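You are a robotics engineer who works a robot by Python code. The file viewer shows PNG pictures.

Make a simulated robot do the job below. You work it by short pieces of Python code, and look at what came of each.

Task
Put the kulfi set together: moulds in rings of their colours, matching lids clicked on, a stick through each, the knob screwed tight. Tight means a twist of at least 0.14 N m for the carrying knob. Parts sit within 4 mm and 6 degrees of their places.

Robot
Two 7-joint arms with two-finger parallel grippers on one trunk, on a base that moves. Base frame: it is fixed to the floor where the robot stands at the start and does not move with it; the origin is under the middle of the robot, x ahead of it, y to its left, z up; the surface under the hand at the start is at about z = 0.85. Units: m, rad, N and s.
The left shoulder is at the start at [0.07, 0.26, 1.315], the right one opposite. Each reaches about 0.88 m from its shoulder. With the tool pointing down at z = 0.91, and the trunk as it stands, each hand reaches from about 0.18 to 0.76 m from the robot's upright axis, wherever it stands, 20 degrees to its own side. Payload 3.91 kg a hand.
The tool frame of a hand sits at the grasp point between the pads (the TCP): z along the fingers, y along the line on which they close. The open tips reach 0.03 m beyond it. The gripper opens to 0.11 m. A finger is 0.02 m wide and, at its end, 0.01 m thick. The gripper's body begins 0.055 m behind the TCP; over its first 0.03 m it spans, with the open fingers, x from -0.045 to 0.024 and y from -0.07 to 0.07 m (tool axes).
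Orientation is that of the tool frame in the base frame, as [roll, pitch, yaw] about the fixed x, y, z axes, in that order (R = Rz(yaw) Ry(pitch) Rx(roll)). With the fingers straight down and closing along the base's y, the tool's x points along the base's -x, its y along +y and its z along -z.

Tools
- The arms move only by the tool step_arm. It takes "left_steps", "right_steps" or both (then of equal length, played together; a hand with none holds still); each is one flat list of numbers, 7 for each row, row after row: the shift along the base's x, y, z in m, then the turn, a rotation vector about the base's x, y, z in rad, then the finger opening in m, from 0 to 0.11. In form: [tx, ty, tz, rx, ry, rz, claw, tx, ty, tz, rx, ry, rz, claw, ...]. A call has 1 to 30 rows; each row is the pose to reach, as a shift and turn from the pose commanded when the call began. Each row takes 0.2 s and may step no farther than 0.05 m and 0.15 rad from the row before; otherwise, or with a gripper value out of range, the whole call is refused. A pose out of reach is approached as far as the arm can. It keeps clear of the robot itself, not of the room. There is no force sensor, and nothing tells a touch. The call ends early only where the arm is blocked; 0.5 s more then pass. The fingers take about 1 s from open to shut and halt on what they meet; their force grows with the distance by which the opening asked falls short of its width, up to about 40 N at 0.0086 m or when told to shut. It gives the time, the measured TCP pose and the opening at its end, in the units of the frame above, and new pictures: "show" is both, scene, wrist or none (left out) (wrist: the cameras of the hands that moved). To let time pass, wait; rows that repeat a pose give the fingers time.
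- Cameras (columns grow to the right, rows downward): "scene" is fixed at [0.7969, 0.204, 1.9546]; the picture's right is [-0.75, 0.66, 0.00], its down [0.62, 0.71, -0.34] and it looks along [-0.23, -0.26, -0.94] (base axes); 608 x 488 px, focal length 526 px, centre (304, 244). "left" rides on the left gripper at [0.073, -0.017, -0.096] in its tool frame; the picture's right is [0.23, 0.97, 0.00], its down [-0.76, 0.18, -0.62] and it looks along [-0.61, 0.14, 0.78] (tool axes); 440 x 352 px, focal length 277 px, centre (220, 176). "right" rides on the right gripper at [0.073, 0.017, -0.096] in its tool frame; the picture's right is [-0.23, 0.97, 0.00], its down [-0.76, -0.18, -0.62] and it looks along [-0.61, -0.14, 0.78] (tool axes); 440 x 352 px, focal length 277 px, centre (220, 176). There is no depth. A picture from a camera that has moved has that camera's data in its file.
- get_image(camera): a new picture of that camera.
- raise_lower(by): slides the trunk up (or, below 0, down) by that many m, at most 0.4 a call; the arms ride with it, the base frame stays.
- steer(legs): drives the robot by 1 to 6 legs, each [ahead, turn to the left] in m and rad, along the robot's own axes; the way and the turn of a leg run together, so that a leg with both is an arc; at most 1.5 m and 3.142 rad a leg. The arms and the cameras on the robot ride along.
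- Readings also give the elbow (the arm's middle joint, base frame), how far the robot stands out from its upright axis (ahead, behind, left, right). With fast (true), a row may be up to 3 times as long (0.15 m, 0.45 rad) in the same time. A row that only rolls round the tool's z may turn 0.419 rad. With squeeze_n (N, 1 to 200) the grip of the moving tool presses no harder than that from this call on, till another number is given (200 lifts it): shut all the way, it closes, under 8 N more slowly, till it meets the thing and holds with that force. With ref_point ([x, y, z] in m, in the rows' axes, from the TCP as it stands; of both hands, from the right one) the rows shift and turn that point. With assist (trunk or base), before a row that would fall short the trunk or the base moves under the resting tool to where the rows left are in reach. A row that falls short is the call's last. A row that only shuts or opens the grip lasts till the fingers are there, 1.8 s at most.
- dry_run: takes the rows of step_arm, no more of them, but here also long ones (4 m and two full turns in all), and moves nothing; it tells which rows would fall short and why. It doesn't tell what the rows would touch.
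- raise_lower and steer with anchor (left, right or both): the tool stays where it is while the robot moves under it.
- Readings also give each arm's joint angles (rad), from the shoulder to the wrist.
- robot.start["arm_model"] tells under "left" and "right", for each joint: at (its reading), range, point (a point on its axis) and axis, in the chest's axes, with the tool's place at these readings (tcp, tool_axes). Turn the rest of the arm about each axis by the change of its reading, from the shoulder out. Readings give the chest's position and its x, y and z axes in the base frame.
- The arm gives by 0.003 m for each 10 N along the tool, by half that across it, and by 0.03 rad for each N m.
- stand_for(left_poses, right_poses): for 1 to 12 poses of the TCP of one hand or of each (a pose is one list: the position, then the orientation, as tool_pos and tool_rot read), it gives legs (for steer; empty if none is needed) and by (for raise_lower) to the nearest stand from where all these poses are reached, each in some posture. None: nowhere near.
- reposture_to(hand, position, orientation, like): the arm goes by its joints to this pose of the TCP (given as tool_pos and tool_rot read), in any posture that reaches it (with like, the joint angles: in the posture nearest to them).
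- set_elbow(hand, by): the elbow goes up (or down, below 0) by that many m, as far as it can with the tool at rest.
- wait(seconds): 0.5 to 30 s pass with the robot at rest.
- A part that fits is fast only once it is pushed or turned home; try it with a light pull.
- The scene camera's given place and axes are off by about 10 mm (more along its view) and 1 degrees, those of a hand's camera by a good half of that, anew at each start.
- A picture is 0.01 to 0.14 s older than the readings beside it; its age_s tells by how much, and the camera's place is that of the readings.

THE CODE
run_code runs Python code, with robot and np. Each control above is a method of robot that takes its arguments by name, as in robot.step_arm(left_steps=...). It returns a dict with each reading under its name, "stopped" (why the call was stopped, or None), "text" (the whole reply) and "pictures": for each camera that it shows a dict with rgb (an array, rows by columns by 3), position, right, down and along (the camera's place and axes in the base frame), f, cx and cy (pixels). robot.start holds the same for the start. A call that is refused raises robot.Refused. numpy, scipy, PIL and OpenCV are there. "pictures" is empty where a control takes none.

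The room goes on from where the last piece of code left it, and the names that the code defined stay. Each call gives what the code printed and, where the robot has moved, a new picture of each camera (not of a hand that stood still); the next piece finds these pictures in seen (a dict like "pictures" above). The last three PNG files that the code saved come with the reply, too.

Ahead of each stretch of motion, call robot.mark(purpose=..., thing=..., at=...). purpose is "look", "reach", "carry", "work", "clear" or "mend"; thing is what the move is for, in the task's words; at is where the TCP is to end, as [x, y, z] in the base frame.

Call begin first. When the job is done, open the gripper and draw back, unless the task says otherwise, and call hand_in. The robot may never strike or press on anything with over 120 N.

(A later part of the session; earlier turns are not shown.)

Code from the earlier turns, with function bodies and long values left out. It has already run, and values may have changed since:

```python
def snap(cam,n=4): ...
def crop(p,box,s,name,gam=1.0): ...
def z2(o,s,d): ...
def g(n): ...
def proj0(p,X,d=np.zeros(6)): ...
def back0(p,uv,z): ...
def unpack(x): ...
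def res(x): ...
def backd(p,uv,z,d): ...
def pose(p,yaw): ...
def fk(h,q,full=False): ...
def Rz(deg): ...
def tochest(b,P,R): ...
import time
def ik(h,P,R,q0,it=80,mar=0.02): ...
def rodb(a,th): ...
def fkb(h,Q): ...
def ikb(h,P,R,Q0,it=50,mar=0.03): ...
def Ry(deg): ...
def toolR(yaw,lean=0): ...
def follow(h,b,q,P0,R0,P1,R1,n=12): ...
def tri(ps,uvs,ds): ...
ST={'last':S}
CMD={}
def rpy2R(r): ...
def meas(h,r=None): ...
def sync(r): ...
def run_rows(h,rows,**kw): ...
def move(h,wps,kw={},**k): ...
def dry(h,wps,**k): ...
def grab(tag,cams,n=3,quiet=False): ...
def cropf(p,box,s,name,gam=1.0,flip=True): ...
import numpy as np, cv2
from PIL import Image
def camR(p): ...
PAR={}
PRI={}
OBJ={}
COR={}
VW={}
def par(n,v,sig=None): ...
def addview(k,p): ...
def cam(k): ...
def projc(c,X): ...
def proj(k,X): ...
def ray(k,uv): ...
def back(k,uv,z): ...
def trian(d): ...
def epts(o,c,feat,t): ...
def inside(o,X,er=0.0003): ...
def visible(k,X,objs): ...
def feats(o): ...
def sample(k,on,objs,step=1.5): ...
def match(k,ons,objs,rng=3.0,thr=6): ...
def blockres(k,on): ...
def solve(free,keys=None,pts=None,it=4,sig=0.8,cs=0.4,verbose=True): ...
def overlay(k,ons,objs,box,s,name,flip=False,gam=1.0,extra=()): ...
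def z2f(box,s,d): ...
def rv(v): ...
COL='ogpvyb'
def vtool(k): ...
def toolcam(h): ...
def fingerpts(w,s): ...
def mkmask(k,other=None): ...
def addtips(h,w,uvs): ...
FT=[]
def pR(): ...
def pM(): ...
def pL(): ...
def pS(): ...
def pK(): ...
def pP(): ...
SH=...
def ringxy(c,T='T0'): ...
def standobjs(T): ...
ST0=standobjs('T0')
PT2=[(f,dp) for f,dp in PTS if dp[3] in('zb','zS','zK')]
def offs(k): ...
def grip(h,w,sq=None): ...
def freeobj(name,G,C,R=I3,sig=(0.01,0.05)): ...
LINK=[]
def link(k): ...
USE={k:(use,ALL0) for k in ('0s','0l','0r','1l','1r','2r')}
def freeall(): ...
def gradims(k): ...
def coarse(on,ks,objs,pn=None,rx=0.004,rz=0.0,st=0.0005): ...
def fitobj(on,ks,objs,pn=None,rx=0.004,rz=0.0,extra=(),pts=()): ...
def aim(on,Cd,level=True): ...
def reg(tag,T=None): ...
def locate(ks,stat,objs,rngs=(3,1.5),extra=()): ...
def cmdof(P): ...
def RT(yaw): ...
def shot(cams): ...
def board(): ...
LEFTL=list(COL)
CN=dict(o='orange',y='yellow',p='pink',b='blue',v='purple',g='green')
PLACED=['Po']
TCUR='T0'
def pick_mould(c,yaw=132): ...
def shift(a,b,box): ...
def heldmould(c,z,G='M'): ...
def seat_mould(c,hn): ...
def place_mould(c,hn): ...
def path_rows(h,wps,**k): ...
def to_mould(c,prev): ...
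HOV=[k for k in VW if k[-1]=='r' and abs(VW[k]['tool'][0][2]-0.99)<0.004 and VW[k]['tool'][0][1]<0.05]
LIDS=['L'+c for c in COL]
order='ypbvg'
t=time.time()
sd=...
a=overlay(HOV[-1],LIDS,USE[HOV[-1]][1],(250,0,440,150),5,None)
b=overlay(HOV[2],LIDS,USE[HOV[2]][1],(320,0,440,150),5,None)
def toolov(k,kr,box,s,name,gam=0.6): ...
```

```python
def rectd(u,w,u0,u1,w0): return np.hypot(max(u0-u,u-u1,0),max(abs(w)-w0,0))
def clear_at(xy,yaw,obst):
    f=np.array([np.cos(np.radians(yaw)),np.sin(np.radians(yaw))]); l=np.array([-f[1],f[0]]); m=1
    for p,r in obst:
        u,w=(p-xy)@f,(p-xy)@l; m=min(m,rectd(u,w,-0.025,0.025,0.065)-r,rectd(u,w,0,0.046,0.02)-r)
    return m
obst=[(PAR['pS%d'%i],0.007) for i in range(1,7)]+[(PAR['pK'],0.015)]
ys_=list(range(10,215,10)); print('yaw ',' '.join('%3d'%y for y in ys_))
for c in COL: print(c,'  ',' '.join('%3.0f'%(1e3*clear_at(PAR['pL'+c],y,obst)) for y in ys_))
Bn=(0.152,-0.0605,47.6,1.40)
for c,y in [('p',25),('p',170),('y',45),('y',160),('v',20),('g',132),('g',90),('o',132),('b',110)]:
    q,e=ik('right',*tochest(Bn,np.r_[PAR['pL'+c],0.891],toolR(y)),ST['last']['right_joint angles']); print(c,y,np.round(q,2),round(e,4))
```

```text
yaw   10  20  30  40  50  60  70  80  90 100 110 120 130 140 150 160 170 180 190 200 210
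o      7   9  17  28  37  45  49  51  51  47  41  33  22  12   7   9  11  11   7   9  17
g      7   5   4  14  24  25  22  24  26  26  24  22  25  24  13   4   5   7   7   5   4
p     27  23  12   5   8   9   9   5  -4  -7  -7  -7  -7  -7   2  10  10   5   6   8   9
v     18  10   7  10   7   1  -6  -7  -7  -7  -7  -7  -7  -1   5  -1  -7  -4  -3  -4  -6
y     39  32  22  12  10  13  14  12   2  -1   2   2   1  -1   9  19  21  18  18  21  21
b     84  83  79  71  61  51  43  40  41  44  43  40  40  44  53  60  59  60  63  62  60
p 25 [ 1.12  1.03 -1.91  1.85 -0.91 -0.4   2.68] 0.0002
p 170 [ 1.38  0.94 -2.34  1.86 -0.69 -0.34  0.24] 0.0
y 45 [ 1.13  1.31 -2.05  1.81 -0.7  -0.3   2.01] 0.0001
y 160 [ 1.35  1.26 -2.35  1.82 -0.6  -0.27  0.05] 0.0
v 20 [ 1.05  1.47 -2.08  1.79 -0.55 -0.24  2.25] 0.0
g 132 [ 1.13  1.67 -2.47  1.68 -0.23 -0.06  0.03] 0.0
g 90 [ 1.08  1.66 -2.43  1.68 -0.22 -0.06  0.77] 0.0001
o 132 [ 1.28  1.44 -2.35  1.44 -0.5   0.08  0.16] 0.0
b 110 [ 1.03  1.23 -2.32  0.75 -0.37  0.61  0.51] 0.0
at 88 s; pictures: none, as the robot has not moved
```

```python
ZM=0.9517
for c in COL: freeobj('P'+c,'M',np.r_[ringxy(c),ZM],sig=(0.001,0.01))
LYAW=dict(p=22,y=30,v=10,g=115,o=105,b=110)
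def to_lid(c,prev,hover=False,w=0.066):
    p=CMD['right'][0]; tgt=cmdof(np.r_[PAR['pL'+c],0.8915])
    robot.mark(purpose='clear',thing=prev,at=(p+[0,0,0.04]).tolist())
    grip('right',w)
    robot.mark(purpose='reach',thing=CN[c]+' lid',at=tgt.tolist())
    end=tgt+[0,0,0.035]
    move('right',[(np.r_[p[:2],1.025],None,None),(np.r_[tgt[:2],1.025],RT(LYAW[c]),None),(end,None,None)],blend=0.025)
    ks=shot(['right','left']); k=ks[0]; ob=board(); st=[n for n in ob if n[0]=='L']
    p0=PAR['pL'+c].copy(); b=coarse('L'+c,[k],ob,'pL'+c,rx=0.003)
    locate([k],st,ob,rngs=(2.5,1.5),extra=['pL'+c])
    print('lid',c,PAR['pL'+c],'moved',(PAR['pL'+c]-p0)*1e3,'offs',offs(k))
    overlay(k,ob,ob,(0,0,440,260),3,'a.png'); cropf(VW[ks[1]],(135,10,355,170),4,'b.png')
    return ks
ks=to_lid('o','green mould',w=0.062)
```

```text
right t=88.9 pos [0.595  0.2612 0.9657] err mm [-0.6 -1.6  0.8] rot err deg [ 0.11 -0.19 -0.22] open 0.0621 rows 1
right t=93.3 pos [ 0.8178 -0.3353  0.9269] err mm [-1.4 -0.2  1.3] rot err deg [ 0.16 -0.09 -0.12] open 0.0621 rows 20
edges 398 median |r| 0.134
lid o [ 0.8201 -0.336 ] moved [ 0.3955 -0.4744] offs [ 0.0002 -0.0012  0.001   0.0024  0.0008 -0.0027]
at 93 s; pictures: scene, right, a.png, b.png
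```

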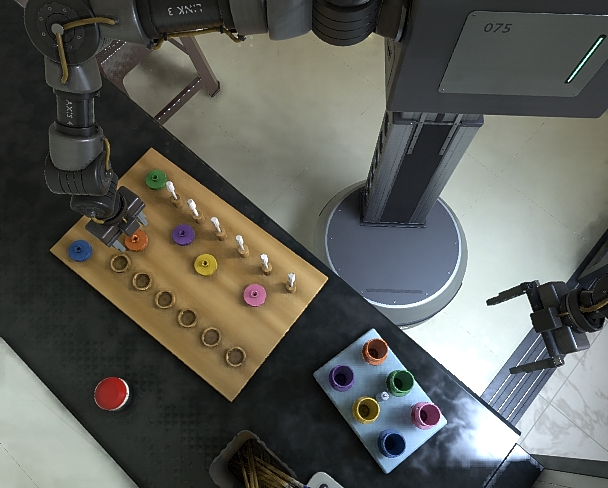

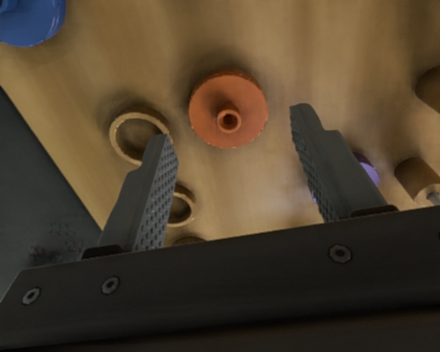

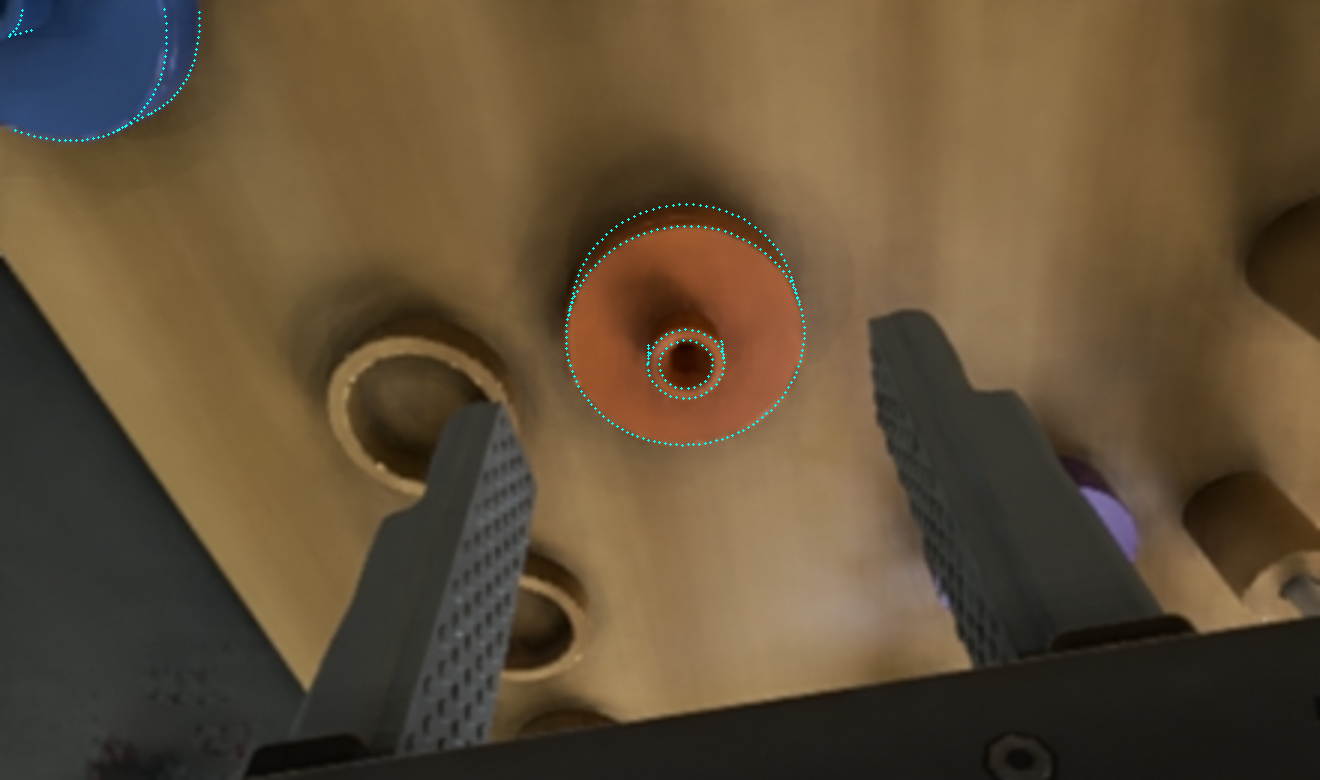

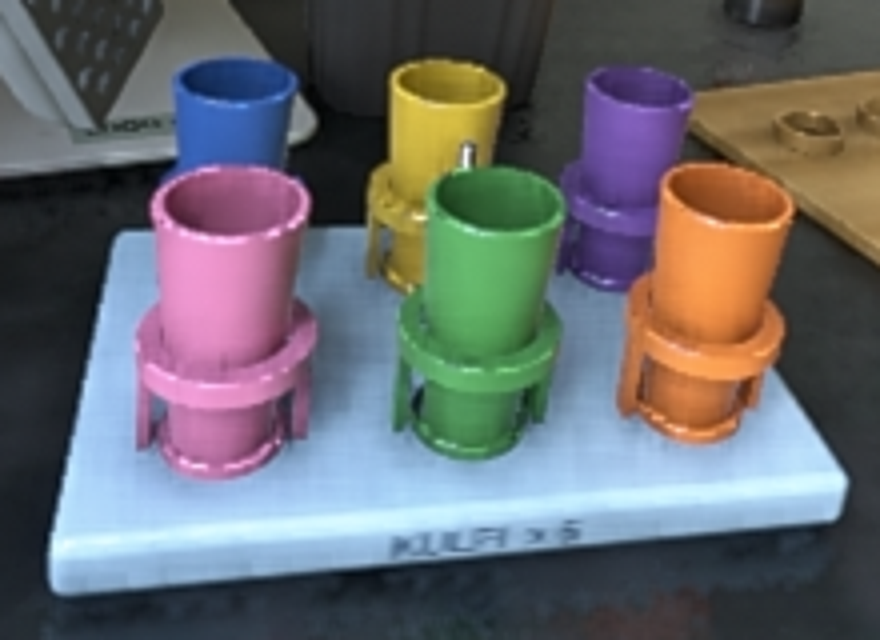

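```python
LIDON=[]
def standall(): return ST0+PLACED+LIDON
def heldlid(c,z,rx=0.003,rz=0.003,contact=False,pic=True):
    ks=shot(['right','left']); hn='h'+ks[0][:-1]; xy=ringxy(c,TCUR)
    if contact: LINK[:]=[l for l in LINK if 'v'+ks[0] not in l[1]]
    freeobj(hn,'L',np.r_[xy,z]); ob=standall()+[hn]
    locate(ks,ST0,ob); fitobj(hn,ks,ob,rx=rx,rz=rz); locate(ks,ST0,ob,rngs=(1.5,))
    fitobj(hn,ks,ob,rx=0)
    C,R=OBJ[hn]['pose'](); P_,R_=vtool(ks[0]); mid=C-R[:,2]*0.016
    print('lid err',np.round((mid[:2]-xy)*1e3,2),'z %.4f'%C[2],'tilt',np.round(np.degrees(PAR['o'+hn][3:]),2),'in tool',np.round(R_.T@(C-P_)*1e3,1),'offs',np.round(offs(ks[0])*1e3,1))
    if pic:
        u=proj(ks[1],C)[0].round().astype(int)
        a=overlay(ks[0],[hn,'P'+c,'R'+c+TCUR],ob,(160,30,310,200),5,None); b=overlay(ks[1],[hn],ob,(u[0]-45,u[1]-80,u[0]+45,u[1]+26),8,None,flip=True)
        Image.fromarray(np.hstack([a[:848],b[:848]])).save(pic if isinstance(pic,str) else 'a.png')
    return hn,ks
def pick_lid(c):
    k=[k for k in VW if k[-1]=='r'][-1]
    tgt=np.r_[PAR['pL'+c],0.8915]-0.5*(offs(k)[:3]+PAR['OFF'][:3])
    robot.mark(purpose='reach',thing=CN[c]+' lid',at=tgt.tolist())
    move('right',[(tgt,None,0.056)],vmax=0.015)
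    r=grip('right',0.0,40)
    assert 0.043<r['right_opening']<0.050
    LEFTL.remove(c); xy=ringxy(c,TCUR); h=cmdof(np.r_[xy,0.9945])
    robot.mark(purpose='carry',thing=CN[c]+' lid',at=[xy[0],xy[1],0.975])
    move('right',[(np.r_[tgt[:2],1.03],None,None),(np.r_[h[:2],1.03],RT(132),None),(h,None,None)],blend=0.025)
    return heldlid(c,0.983)
hn,ks=pick_lid('o')
ob=standall()+[hn]
for c in 'oyvb': print(c,np.round(fitobj('P'+c,ks,ob,rx=0)*1e3,1),np.round((PAR['oP'+c]-np.r_[ringxy(c),ZM,0,0])*1e3,1))
```

```text
right t=94.3 pos [ 0.8192 -0.3379  0.8912] err mm [-0.6 -2.7  0.6] rot err deg [ 0.27 -0.06 -0.12] open 0.0560 rows 3
right t=95.4 pos [ 0.8193 -0.3378  0.8912] err mm [-0.5 -2.6  0.6] rot err deg [ 0.27 -0.06 -0.12] open 0.0469 rows 1
right t=99.7 pos [0.5925 0.1889 0.9943] err mm [1.4 0.2 0.7] rot err deg [ 0.09  0.15 -0.08] open 0.0469 rows 19
edges 1099 median |r| 0.219
edges 352 median |r| 0.242
edges 1098 median |r| 0.229
edges 352 median |r| 0.223
lid err [1.04 0.7 ] z 0.9834 tilt [-0.56 -0.57] in tool [-0.6 -0.3 11. ] offs [ 1.6 -0.2  0.9  0.7  0.9 -1.3]
edges 195 median |r| 0.314
o [0.1 0.1 0.2 4.4 5.4] [ 0.6 -0.3 -0.   6.   2.3]
edges 425 median |r| 0.198
y [0.1 0.1 0.1 3.  3.3] [ 0.2 -0.2  0.5 -0.4  1. ]
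edges 306 median |r| 0.198
v [0.1 0.1 0.2 5.3 3.9] [-0.2  0.1  0.7  0.7 -1.9]
edges 348 median |r| 0.319
b [0.1 0.2 0.1 4.1 4.1] [ 0.1  0.4 -0.1  1.1  2.5]
at 100 s; pictures: scene, right, a.png
```

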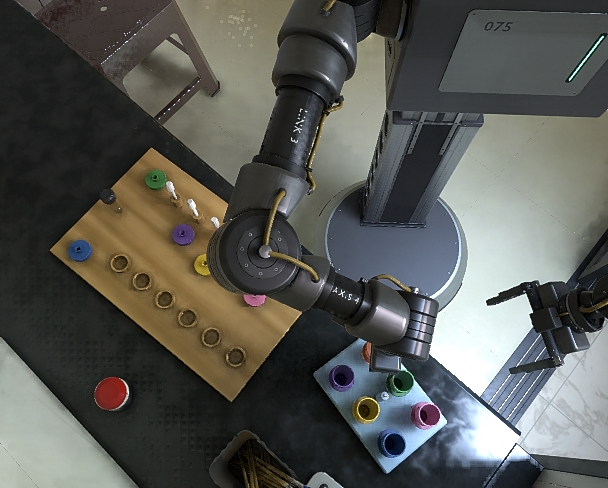

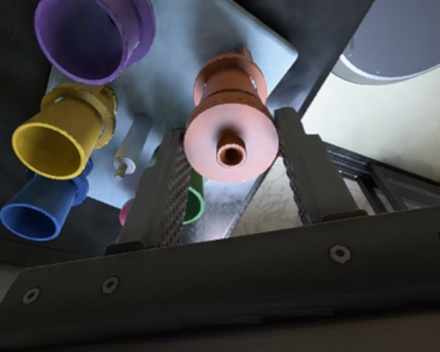

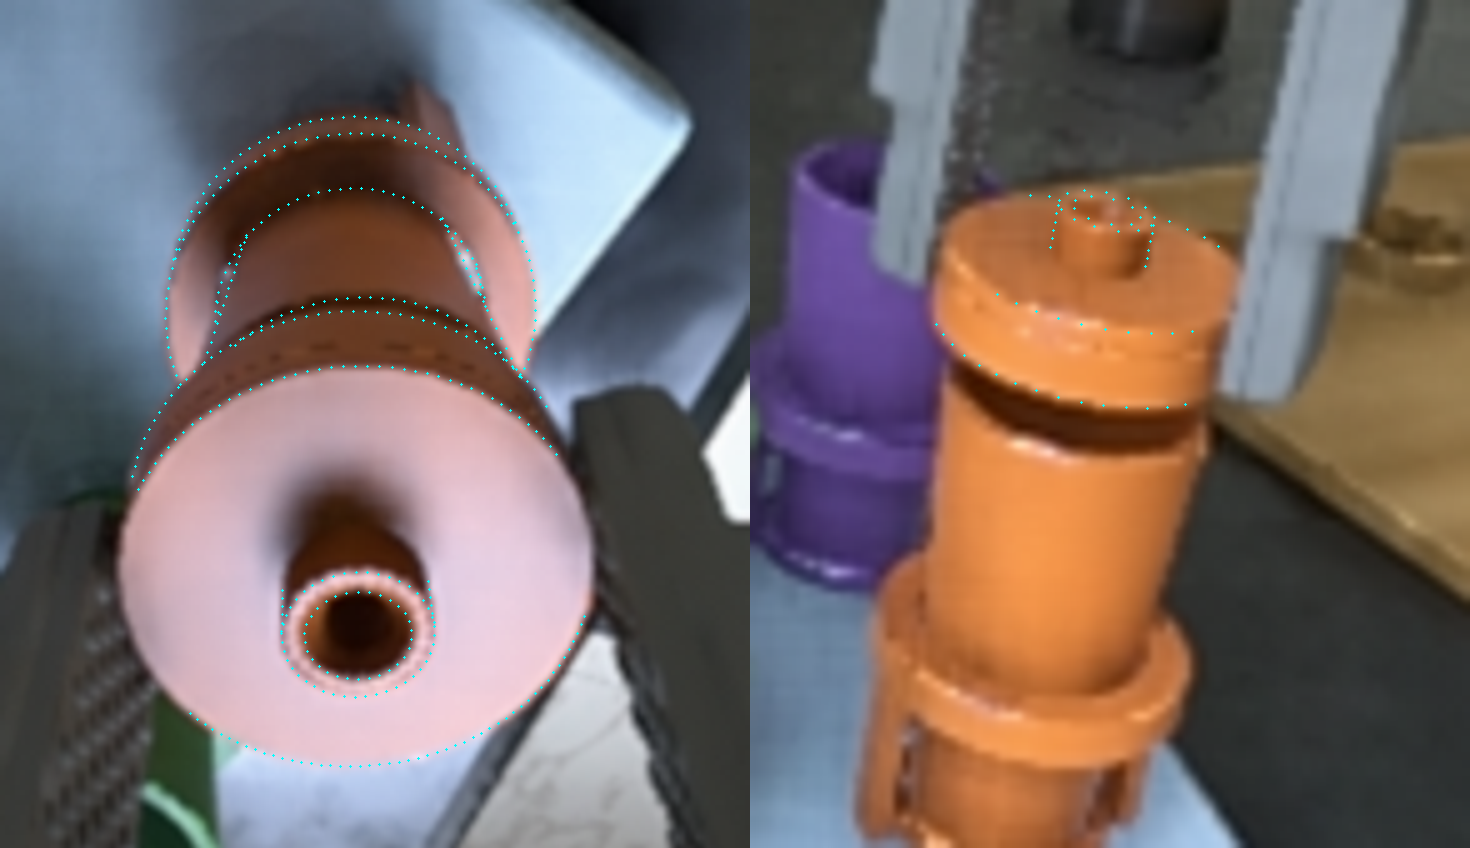

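```python
def mouldtop(c): return 0.5*(PAR['oP'+c][:2]+ringxy(c,TCUR))
def lidmid(hn): C,R=OBJ[hn]['pose'](); return C-R[:,2]*0.016
def lid_to(c,hn,z,v=0.008):
    C,R=OBJ[hn]['pose'](); dxy=mouldtop(c)-lidmid(hn)[:2]; p=CMD['right'][0]
    P1=p+np.r_[dxy,z-C[2]]; move('right',[(p+np.r_[dxy,0.3*(z-C[2])],None,None,v),(P1,None,None,v)],blend=0.001)
robot.mark(purpose='carry',thing='orange lid',at=(CMD['right'][0]-[0,0,0.02]).tolist())
lid_to('o',hn,0.9744)
hn,ks=heldlid('o',0.9744)
e=mouldtop('o')-lidmid(hn)[:2]; print(e*1e3); assert np.linalg.norm(e)<0.0008
C,_=OBJ[hn]['pose'](); ZOFF=CMD['right'][0][2]-C[2]
robot.mark(purpose='work',thing='orange lid (press on)',at=[*CMD['right'][0][:2],0.963+ZOFF])
move('right',[(np.r_[CMD['right'][0][:2],0.963+ZOFF],None,None)],vmax=0.004)
hn,ks=heldlid('o',0.965,rz=0.004,contact=True,pic='b.png')
```

```text
right t=100.3 pos [0.5914 0.1892 0.9855] err mm [1.  1.3 0.9] rot err deg [ 0.01  0.08 -0.08] open 0.0469 rows 2
edges 1120 median |r| 0.226
edges 329 median |r| 0.212
edges 1126 median |r| 0.225
edges 330 median |r| 0.207
lid err [-0.14  0.01] z 0.9747 tilt [-0.67 -0.41] in tool [-0.6 -0.3 10.9] offs [ 1.2  0.   1.   0.5  0.2 -1.5]
[ 0.4446 -0.1397]
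right t=101.4 pos [0.5898 0.1887 0.976 ] err mm [-0.6  0.8  3.1] rot err deg [0.26 0.14 0.04] open 0.0464 rows 3
edges 1039 median |r| 0.240
edges 265 median |r| 0.292
edges 1134 median |r| 0.214
edges 260 median |r| 0.245
lid err [-0.84  0.85] z 0.9648 tilt [-2.72 -2.52] in tool [-0.8 -0.1 12.2] offs [ 0.2  1.4  4.1  3.3  2.9 -1. ]
at 101 s; pictures: scene, right, a.png, b.png
```

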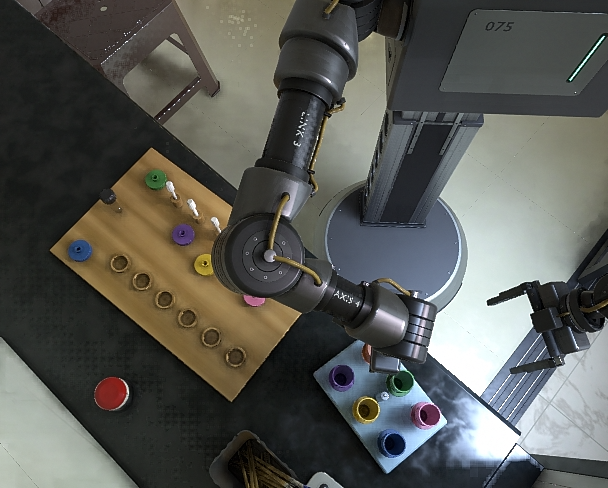

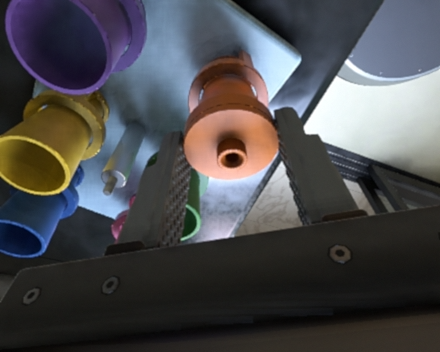

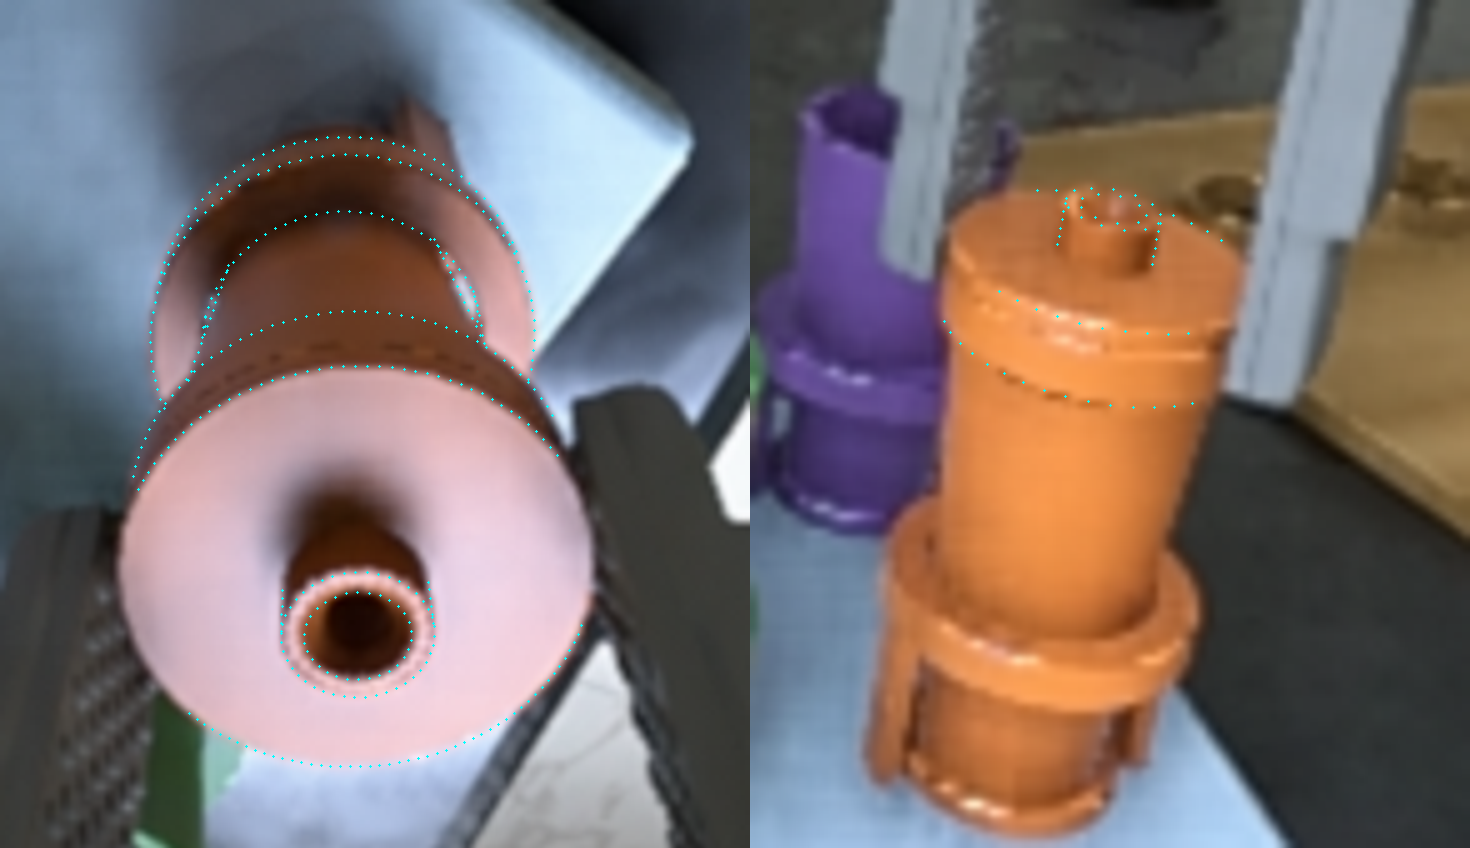

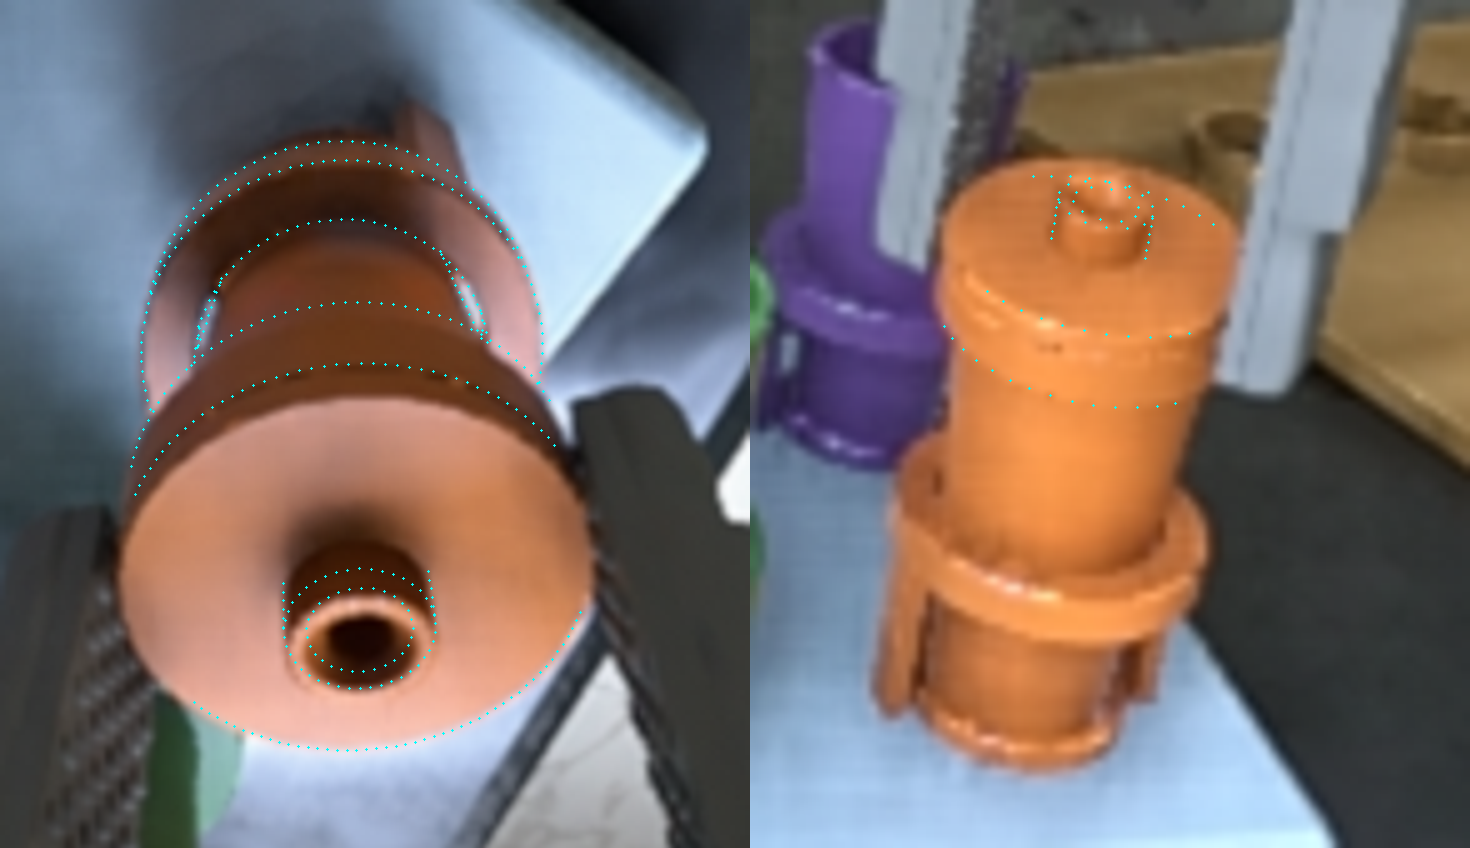

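```python
ob=standall()+[hn]; ax=np.array([np.cos(np.radians(42)),np.sin(np.radians(42))]); fw=np.array([-ax[1],ax[0]])
best=None
for tl in (-8,-11,-14,-17):
    freeobj(hn,'L',np.r_[ringxy('o')+fw*0.002,0.967],rv(np.r_[ax*np.radians(tl),0]),sig=(0.01,0.2))
    fitobj(hn,ks,ob,rx=0.003,rz=0.003); r_=np.concatenate([blockres(k,hn) for k in ks]); sc=(np.abs(r_)<0.4).sum()
    print(tl,sc,PAR['o'+hn])
    if best is None or sc>best[0]: best=(sc,PAR['o'+hn].copy())
PAR['o'+hn][:]=best[1]
C,R=OBJ[hn]['pose'](); print('tilt deg',np.degrees(PAR['o'+hn][3:]),'mid u,w',(lidmid(hn)[:2]-ringxy('o'))@fw,(lidmid(hn)[:2]-ringxy('o'))@ax)
for s_ in (-1,1):
    e=C+R@np.r_[fw*s_*0.0216,-0.0207]; print('skirt inner bottom', 'near' if s_<0 else 'far',(e[:2]-ringxy('o'))@fw,e[2])
freeobj('mo2','M',np.r_[ringxy('o'),ZM],sig=(0.001,0.01)); PRI['omo2'][1][2]=1e-4
ob2=[o for o in ob if o!='Po']+['mo2']; fitobj('mo2',ks,ob2,rx=0); print('mould',(PAR['omo2'][:2]-ringxy('o'))@fw,(PAR['omo2'][:2]-ringxy('o'))@ax,PAR['omo2'])
u=proj(ks[1],C)[0].round().astype(int)
a=overlay(ks[0],[hn,'mo2'],ob2,(160,30,310,200),5,None); b=overlay(ks[1],[hn,'mo2'],ob2,(u[0]-45,u[1]-80,u[0]+45,u[1]+26),8,None,flip=True)
Image.fromarray(np.hstack([a[:848],b[:848]])).save('a.png')
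# the hover picture before, for the gap between lid and rim
kh=[k for k in VW if k[-1]=='r'][-3]
a=overlay(kh,['Po','h'+kh[:-1]],ob[:-1]+['h'+kh[:-1]],(190,60,270,120),12,None,gam=0.6); b=overlay(kh,[],[],(190,60,270,120),12,None,gam=0.6)
Image.fromarray(np.vstack([a,b])).save('b.png')
```

```text
edges 326 median |r| 0.202
-8 247 [ 0.589   0.1915  0.9662 -0.1299 -0.1195]
edges 328 median |r| 0.183
-11 256 [ 0.589   0.1916  0.9662 -0.1324 -0.1182]
edges 330 median |r| 0.180
-14 266 [ 0.589   0.1916  0.9661 -0.1309 -0.1197]
edges 271 median |r| 0.271
-17 181 [ 0.5888  0.1917  0.9651 -0.1856 -0.1249]
tilt deg [-7.4991 -6.8608] mid u,w 0.0013285728445536094 0.00018321957135642003
skirt inner bottom near -0.020761838700472438 0.9495644177817573
skirt inner bottom far 0.021760249257459077 0.9419412946213734
edges 82 median |r| 0.217
mould 0.00035518014029970883 0.00027545108874820157 [ 0.5916  0.1888  0.9517 -0.0018  0.0018]
at 101 s; pictures: a.png, b.png
```

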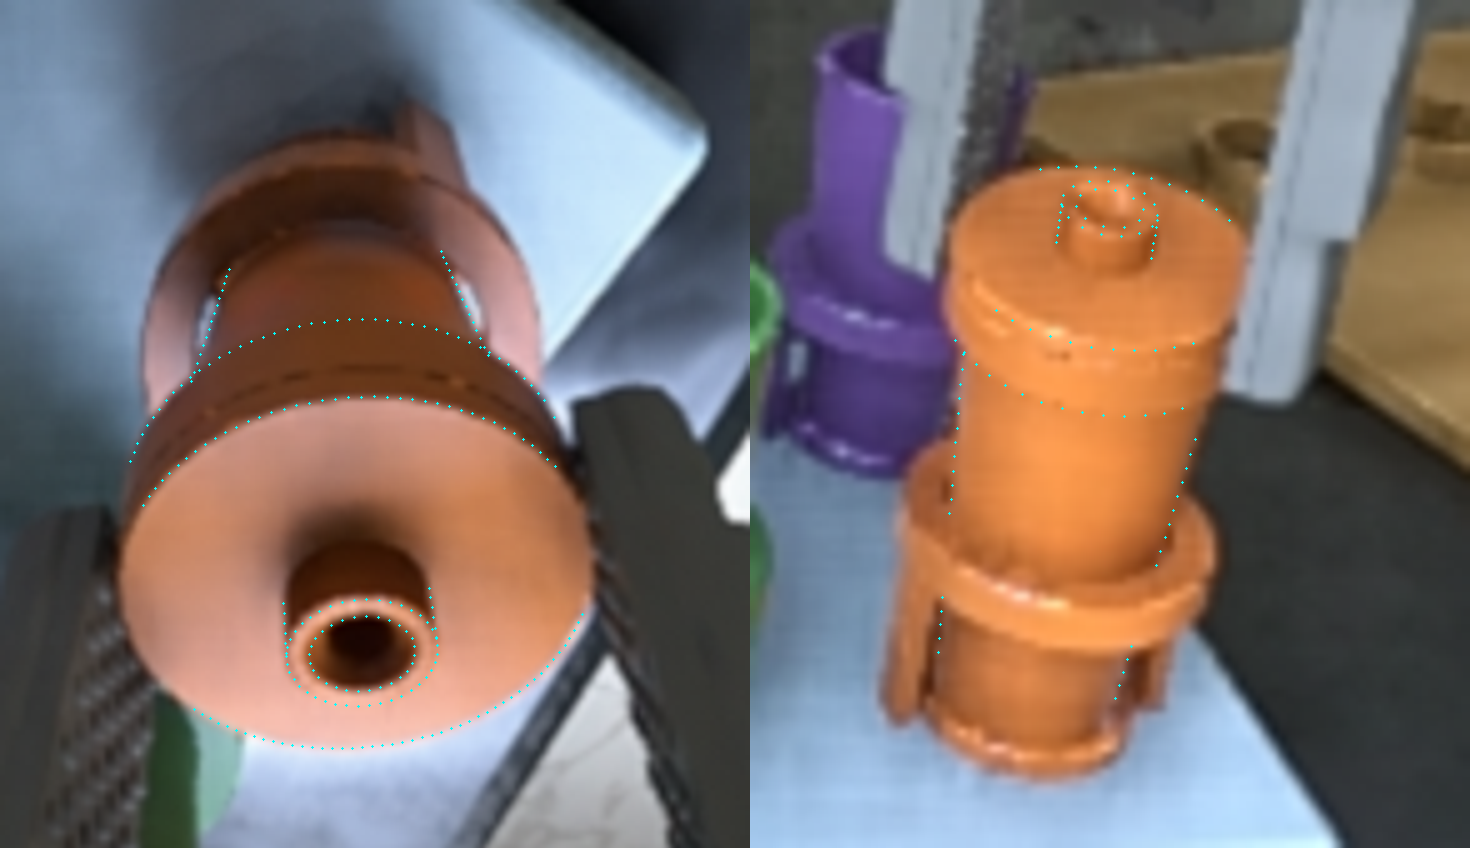

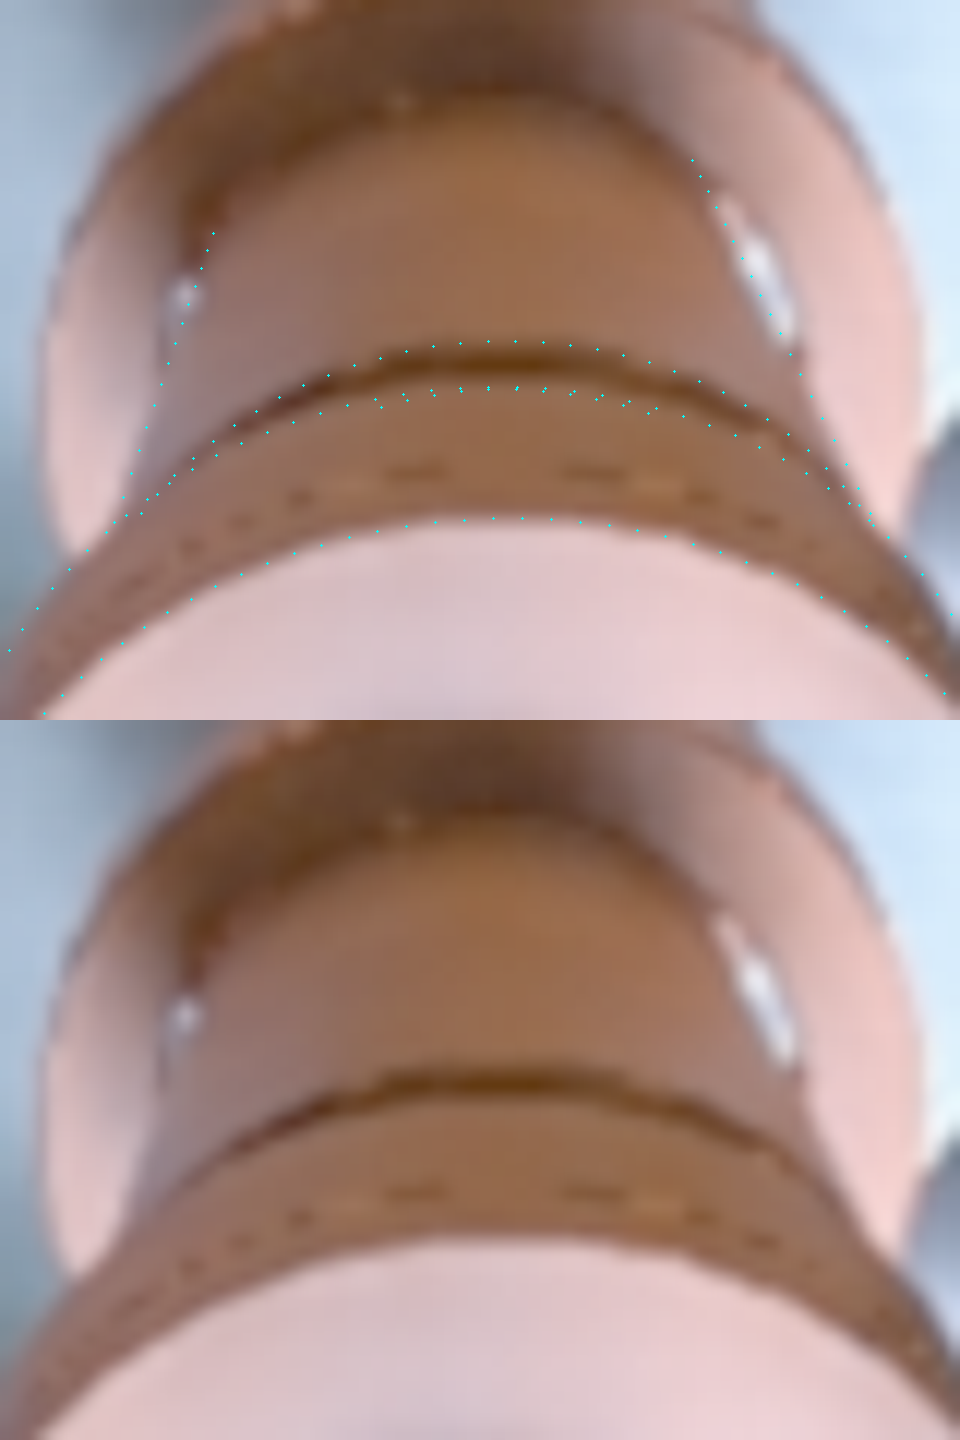

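```python
def heldlid(c,z,rx=0.003,rz=0.003,contact=False,pic=True,tilts=(0,)):
    ks=shot(['right','left']); hn='h'+ks[0][:-1]; xy=ringxy(c,TCUR)
    if contact: LINK[:]=[l for l in LINK if 'v'+ks[0] not in l[1]]
    freeobj(hn,'L',np.r_[xy,z]); ob=standall()+[hn]
    locate(ks,ST0,ob,rngs=(4,2.5,1.5)); P_,R_=vtool(ks[0]); ax=R_[:2,1]*-1; fw=-R_[:2,0]; best=None
    for tl in tilts:
        freeobj(hn,'L',np.r_[xy-fw*np.radians(tl)*0.016,z],rv(np.r_[ax*np.radians(tl),0]),sig=(0.01,0.1))
        fitobj(hn,ks,ob,rx=rx,rz=rz); fitobj(hn,ks,ob,rx=0); sc=(np.abs(np.concatenate([blockres(k,hn) for k in ks]))<0.4).sum()
        if best is None or sc>best[0]: best=(sc,PAR['o'+hn].copy())
    PAR['o'+hn][:]=best[1]; fitobj(hn,ks,ob,rx=0)
    C,R=OBJ[hn]['pose'](); mid=C-R[:,2]*0.016; e=mid[:2]-xy; o_=offs(ks[0])-PAR['OFF']
    print('LID fwd %.2f side %.2f mm, z %.4f, tilt about grip %.1f other %.1f'%(e@fw*1e3,e@ax*1e3,C[2],np.degrees(PAR['o'+hn][3:]@ax),np.degrees(PAR['o'+hn][3:]@fw)),'in tool',np.round(R_.T@(C-P_)*1e3,1),'give fwd %.1f side %.1f z %.1f'%(o_[:2]@fw*1e3,o_[:2]@ax*1e3,o_[2]*1e3),'inl',best[0])
    if pic:
        u=proj(ks[1],C)[0].round().astype(int)
        a=overlay(ks[0],[hn,'P'+c,'R'+c+TCUR],ob,(160,30,310,200),5,None); b=overlay(ks[1],[hn],ob,(u[0]-45,u[1]-80,u[0]+45,u[1]+26),8,None,flip=True)
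        Image.fromarray(np.hstack([a[:848],b[:848]])).save(pic if isinstance(pic,str) else 'a.png')
    return hn,ks
_solve=solve
def solve(*a,**k): k['verbose']=False; return _solve(*a,**k)
p=CMD['right'][0]
robot.mark(purpose='mend',thing='orange lid',at=(p+np.r_[-fw*0.0015,-0.003]).tolist())
move('right',[(p+np.r_[-fw*0.0015,0],None,None),(p+np.r_[-fw*0.0015,-0.003],None,None)],vmax=0.002,blend=0.0003)
hn,ks=heldlid('o',0.9645,contact=True,tilts=(0,-5,-10))
```

```text
right t=102.1 pos [0.591  0.1861 0.9739] err mm [-0.4 -0.7  4. ] rot err deg [0.14 0.27 0.04] open 0.0462 rows 3
LID fwd 0.18 side -0.97 mm, z 0.9640, tilt about grip -1.2 other -0.7 in tool [-0.5 -0.1 10. ] give fwd 1.6 side -0.1 z 3.2 inl 232
at 102 s; pictures: scene, a.png
```

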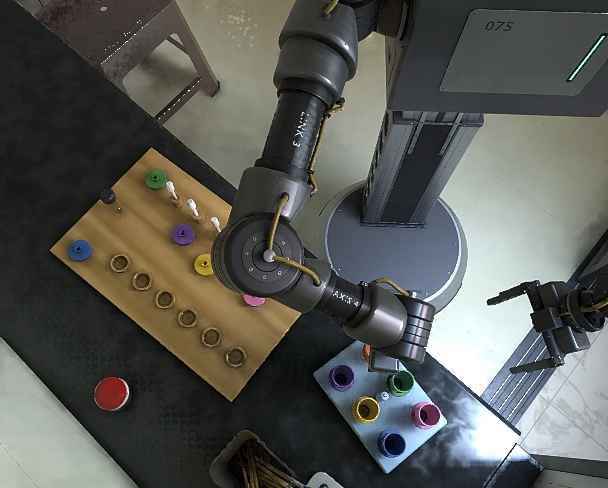

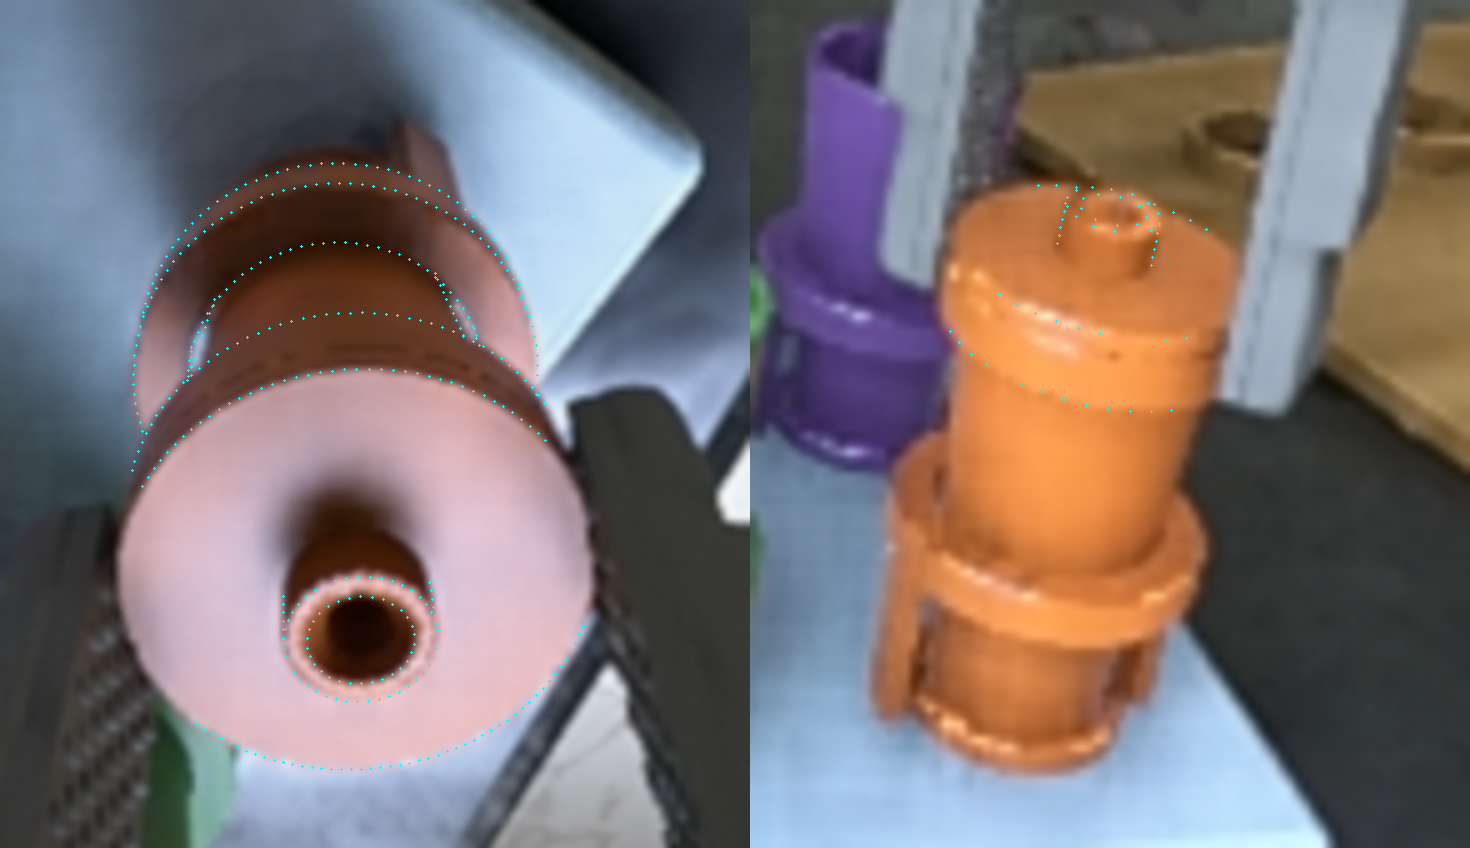

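```python
def neutral(c,hn,k):
    # command at which the unloaded hand holds the lid where it should sit
    C,R=OBJ[hn]['pose'](); o_=offs(k)-PAR['OFF']; mid=lidmid(hn)
    return CMD['right'][0]+o_[:3]+np.r_[ringxy(c,TCUR)-mid[:2],0]
N=neutral('o',hn,ks[0]); print(N,CMD['right'][0])
robot.mark(purpose='work',thing='orange lid (press home)',at=N.tolist())
move('right',[(np.r_[0.5*(N+CMD['right'][0])[:2],N[2]-0.008],None,None)],vmax=0.003)
hn,ks=heldlid('o',0.964,contact=True,rx=0.002,rz=0.002)
N=neutral('o',hn,ks[0]); print(N)
```

```text
[0.5911 0.1884 0.9731] [0.5914 0.1868 0.9699]
right t=103.0 pos [0.5903 0.1879 0.9744] err mm [-0.9  0.3  9.3] rot err deg [0.18 0.06 0.04] open 0.0461 rows 2
LID fwd 0.46 side 0.39 mm, z 0.9636, tilt about grip -1.4 other 0.0 in tool [-0.8 -0.3  9.6] give fwd 0.9 side 0.7 z 7.2 inl 234
[0.5912 0.1882 0.9723]
at 103 s; pictures: scene, a.png
```

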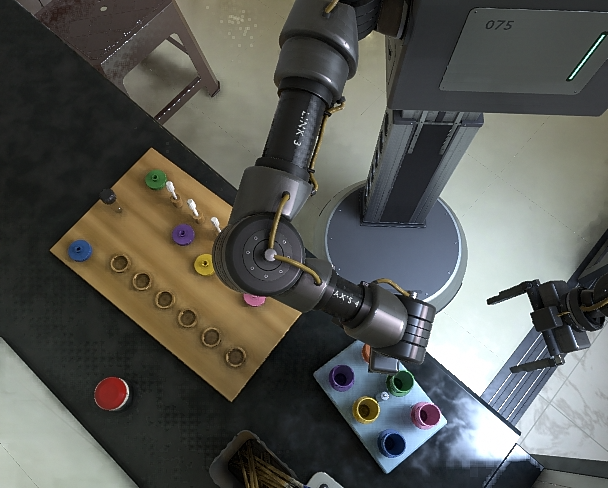

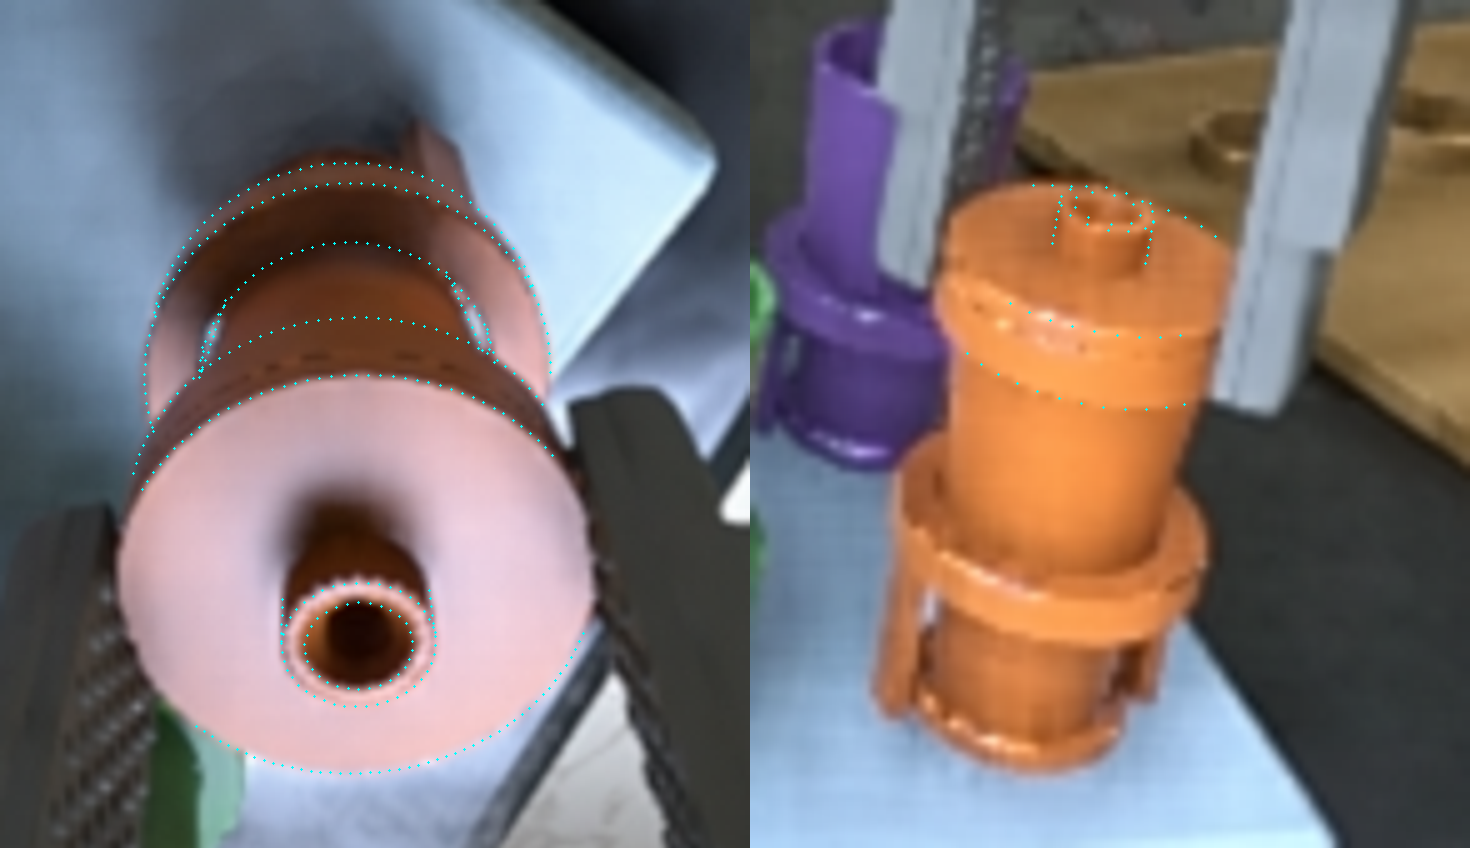

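```python
robot.mark(purpose='work',thing='orange lid (light pull)',at=(N+[0,0,0.0065]).tolist())
move('right',[(N+[0,0,0.0065],None,None)],vmax=0.005)
kprev=ks
hn,ks=heldlid('o',0.970,contact=True,rx=0.002,rz=0.007)
def side(ka,kb,c,name='b.png'):
    u=proj(kb,np.r_[ringxy(c,TCUR),0.92])[0].round().astype(int); box=(u[0]-35,max(u[1]-50,0),u[0]+35,u[1]+50)
    Image.fromarray(np.hstack([overlay(k,[],[],box,9,None,flip=True) for k in (ka,kb)])).save(name)
side(kprev[1],ks[1],'o')
```

```text
right t=104.0 pos [0.5914 0.1871 0.9803] err mm [ 0.2 -1.1  1.5] rot err deg [ 0.01  0.08 -0.08] open 0.0457 rows 3
LID fwd -0.12 side -0.14 mm, z 0.9701, tilt about grip -1.6 other 0.2 in tool [-0.8 -0.3  9.5] give fwd 0.0 side -0.1 z -0.1 inl 249
at 104 s; pictures: scene, right, a.png, b.png
```

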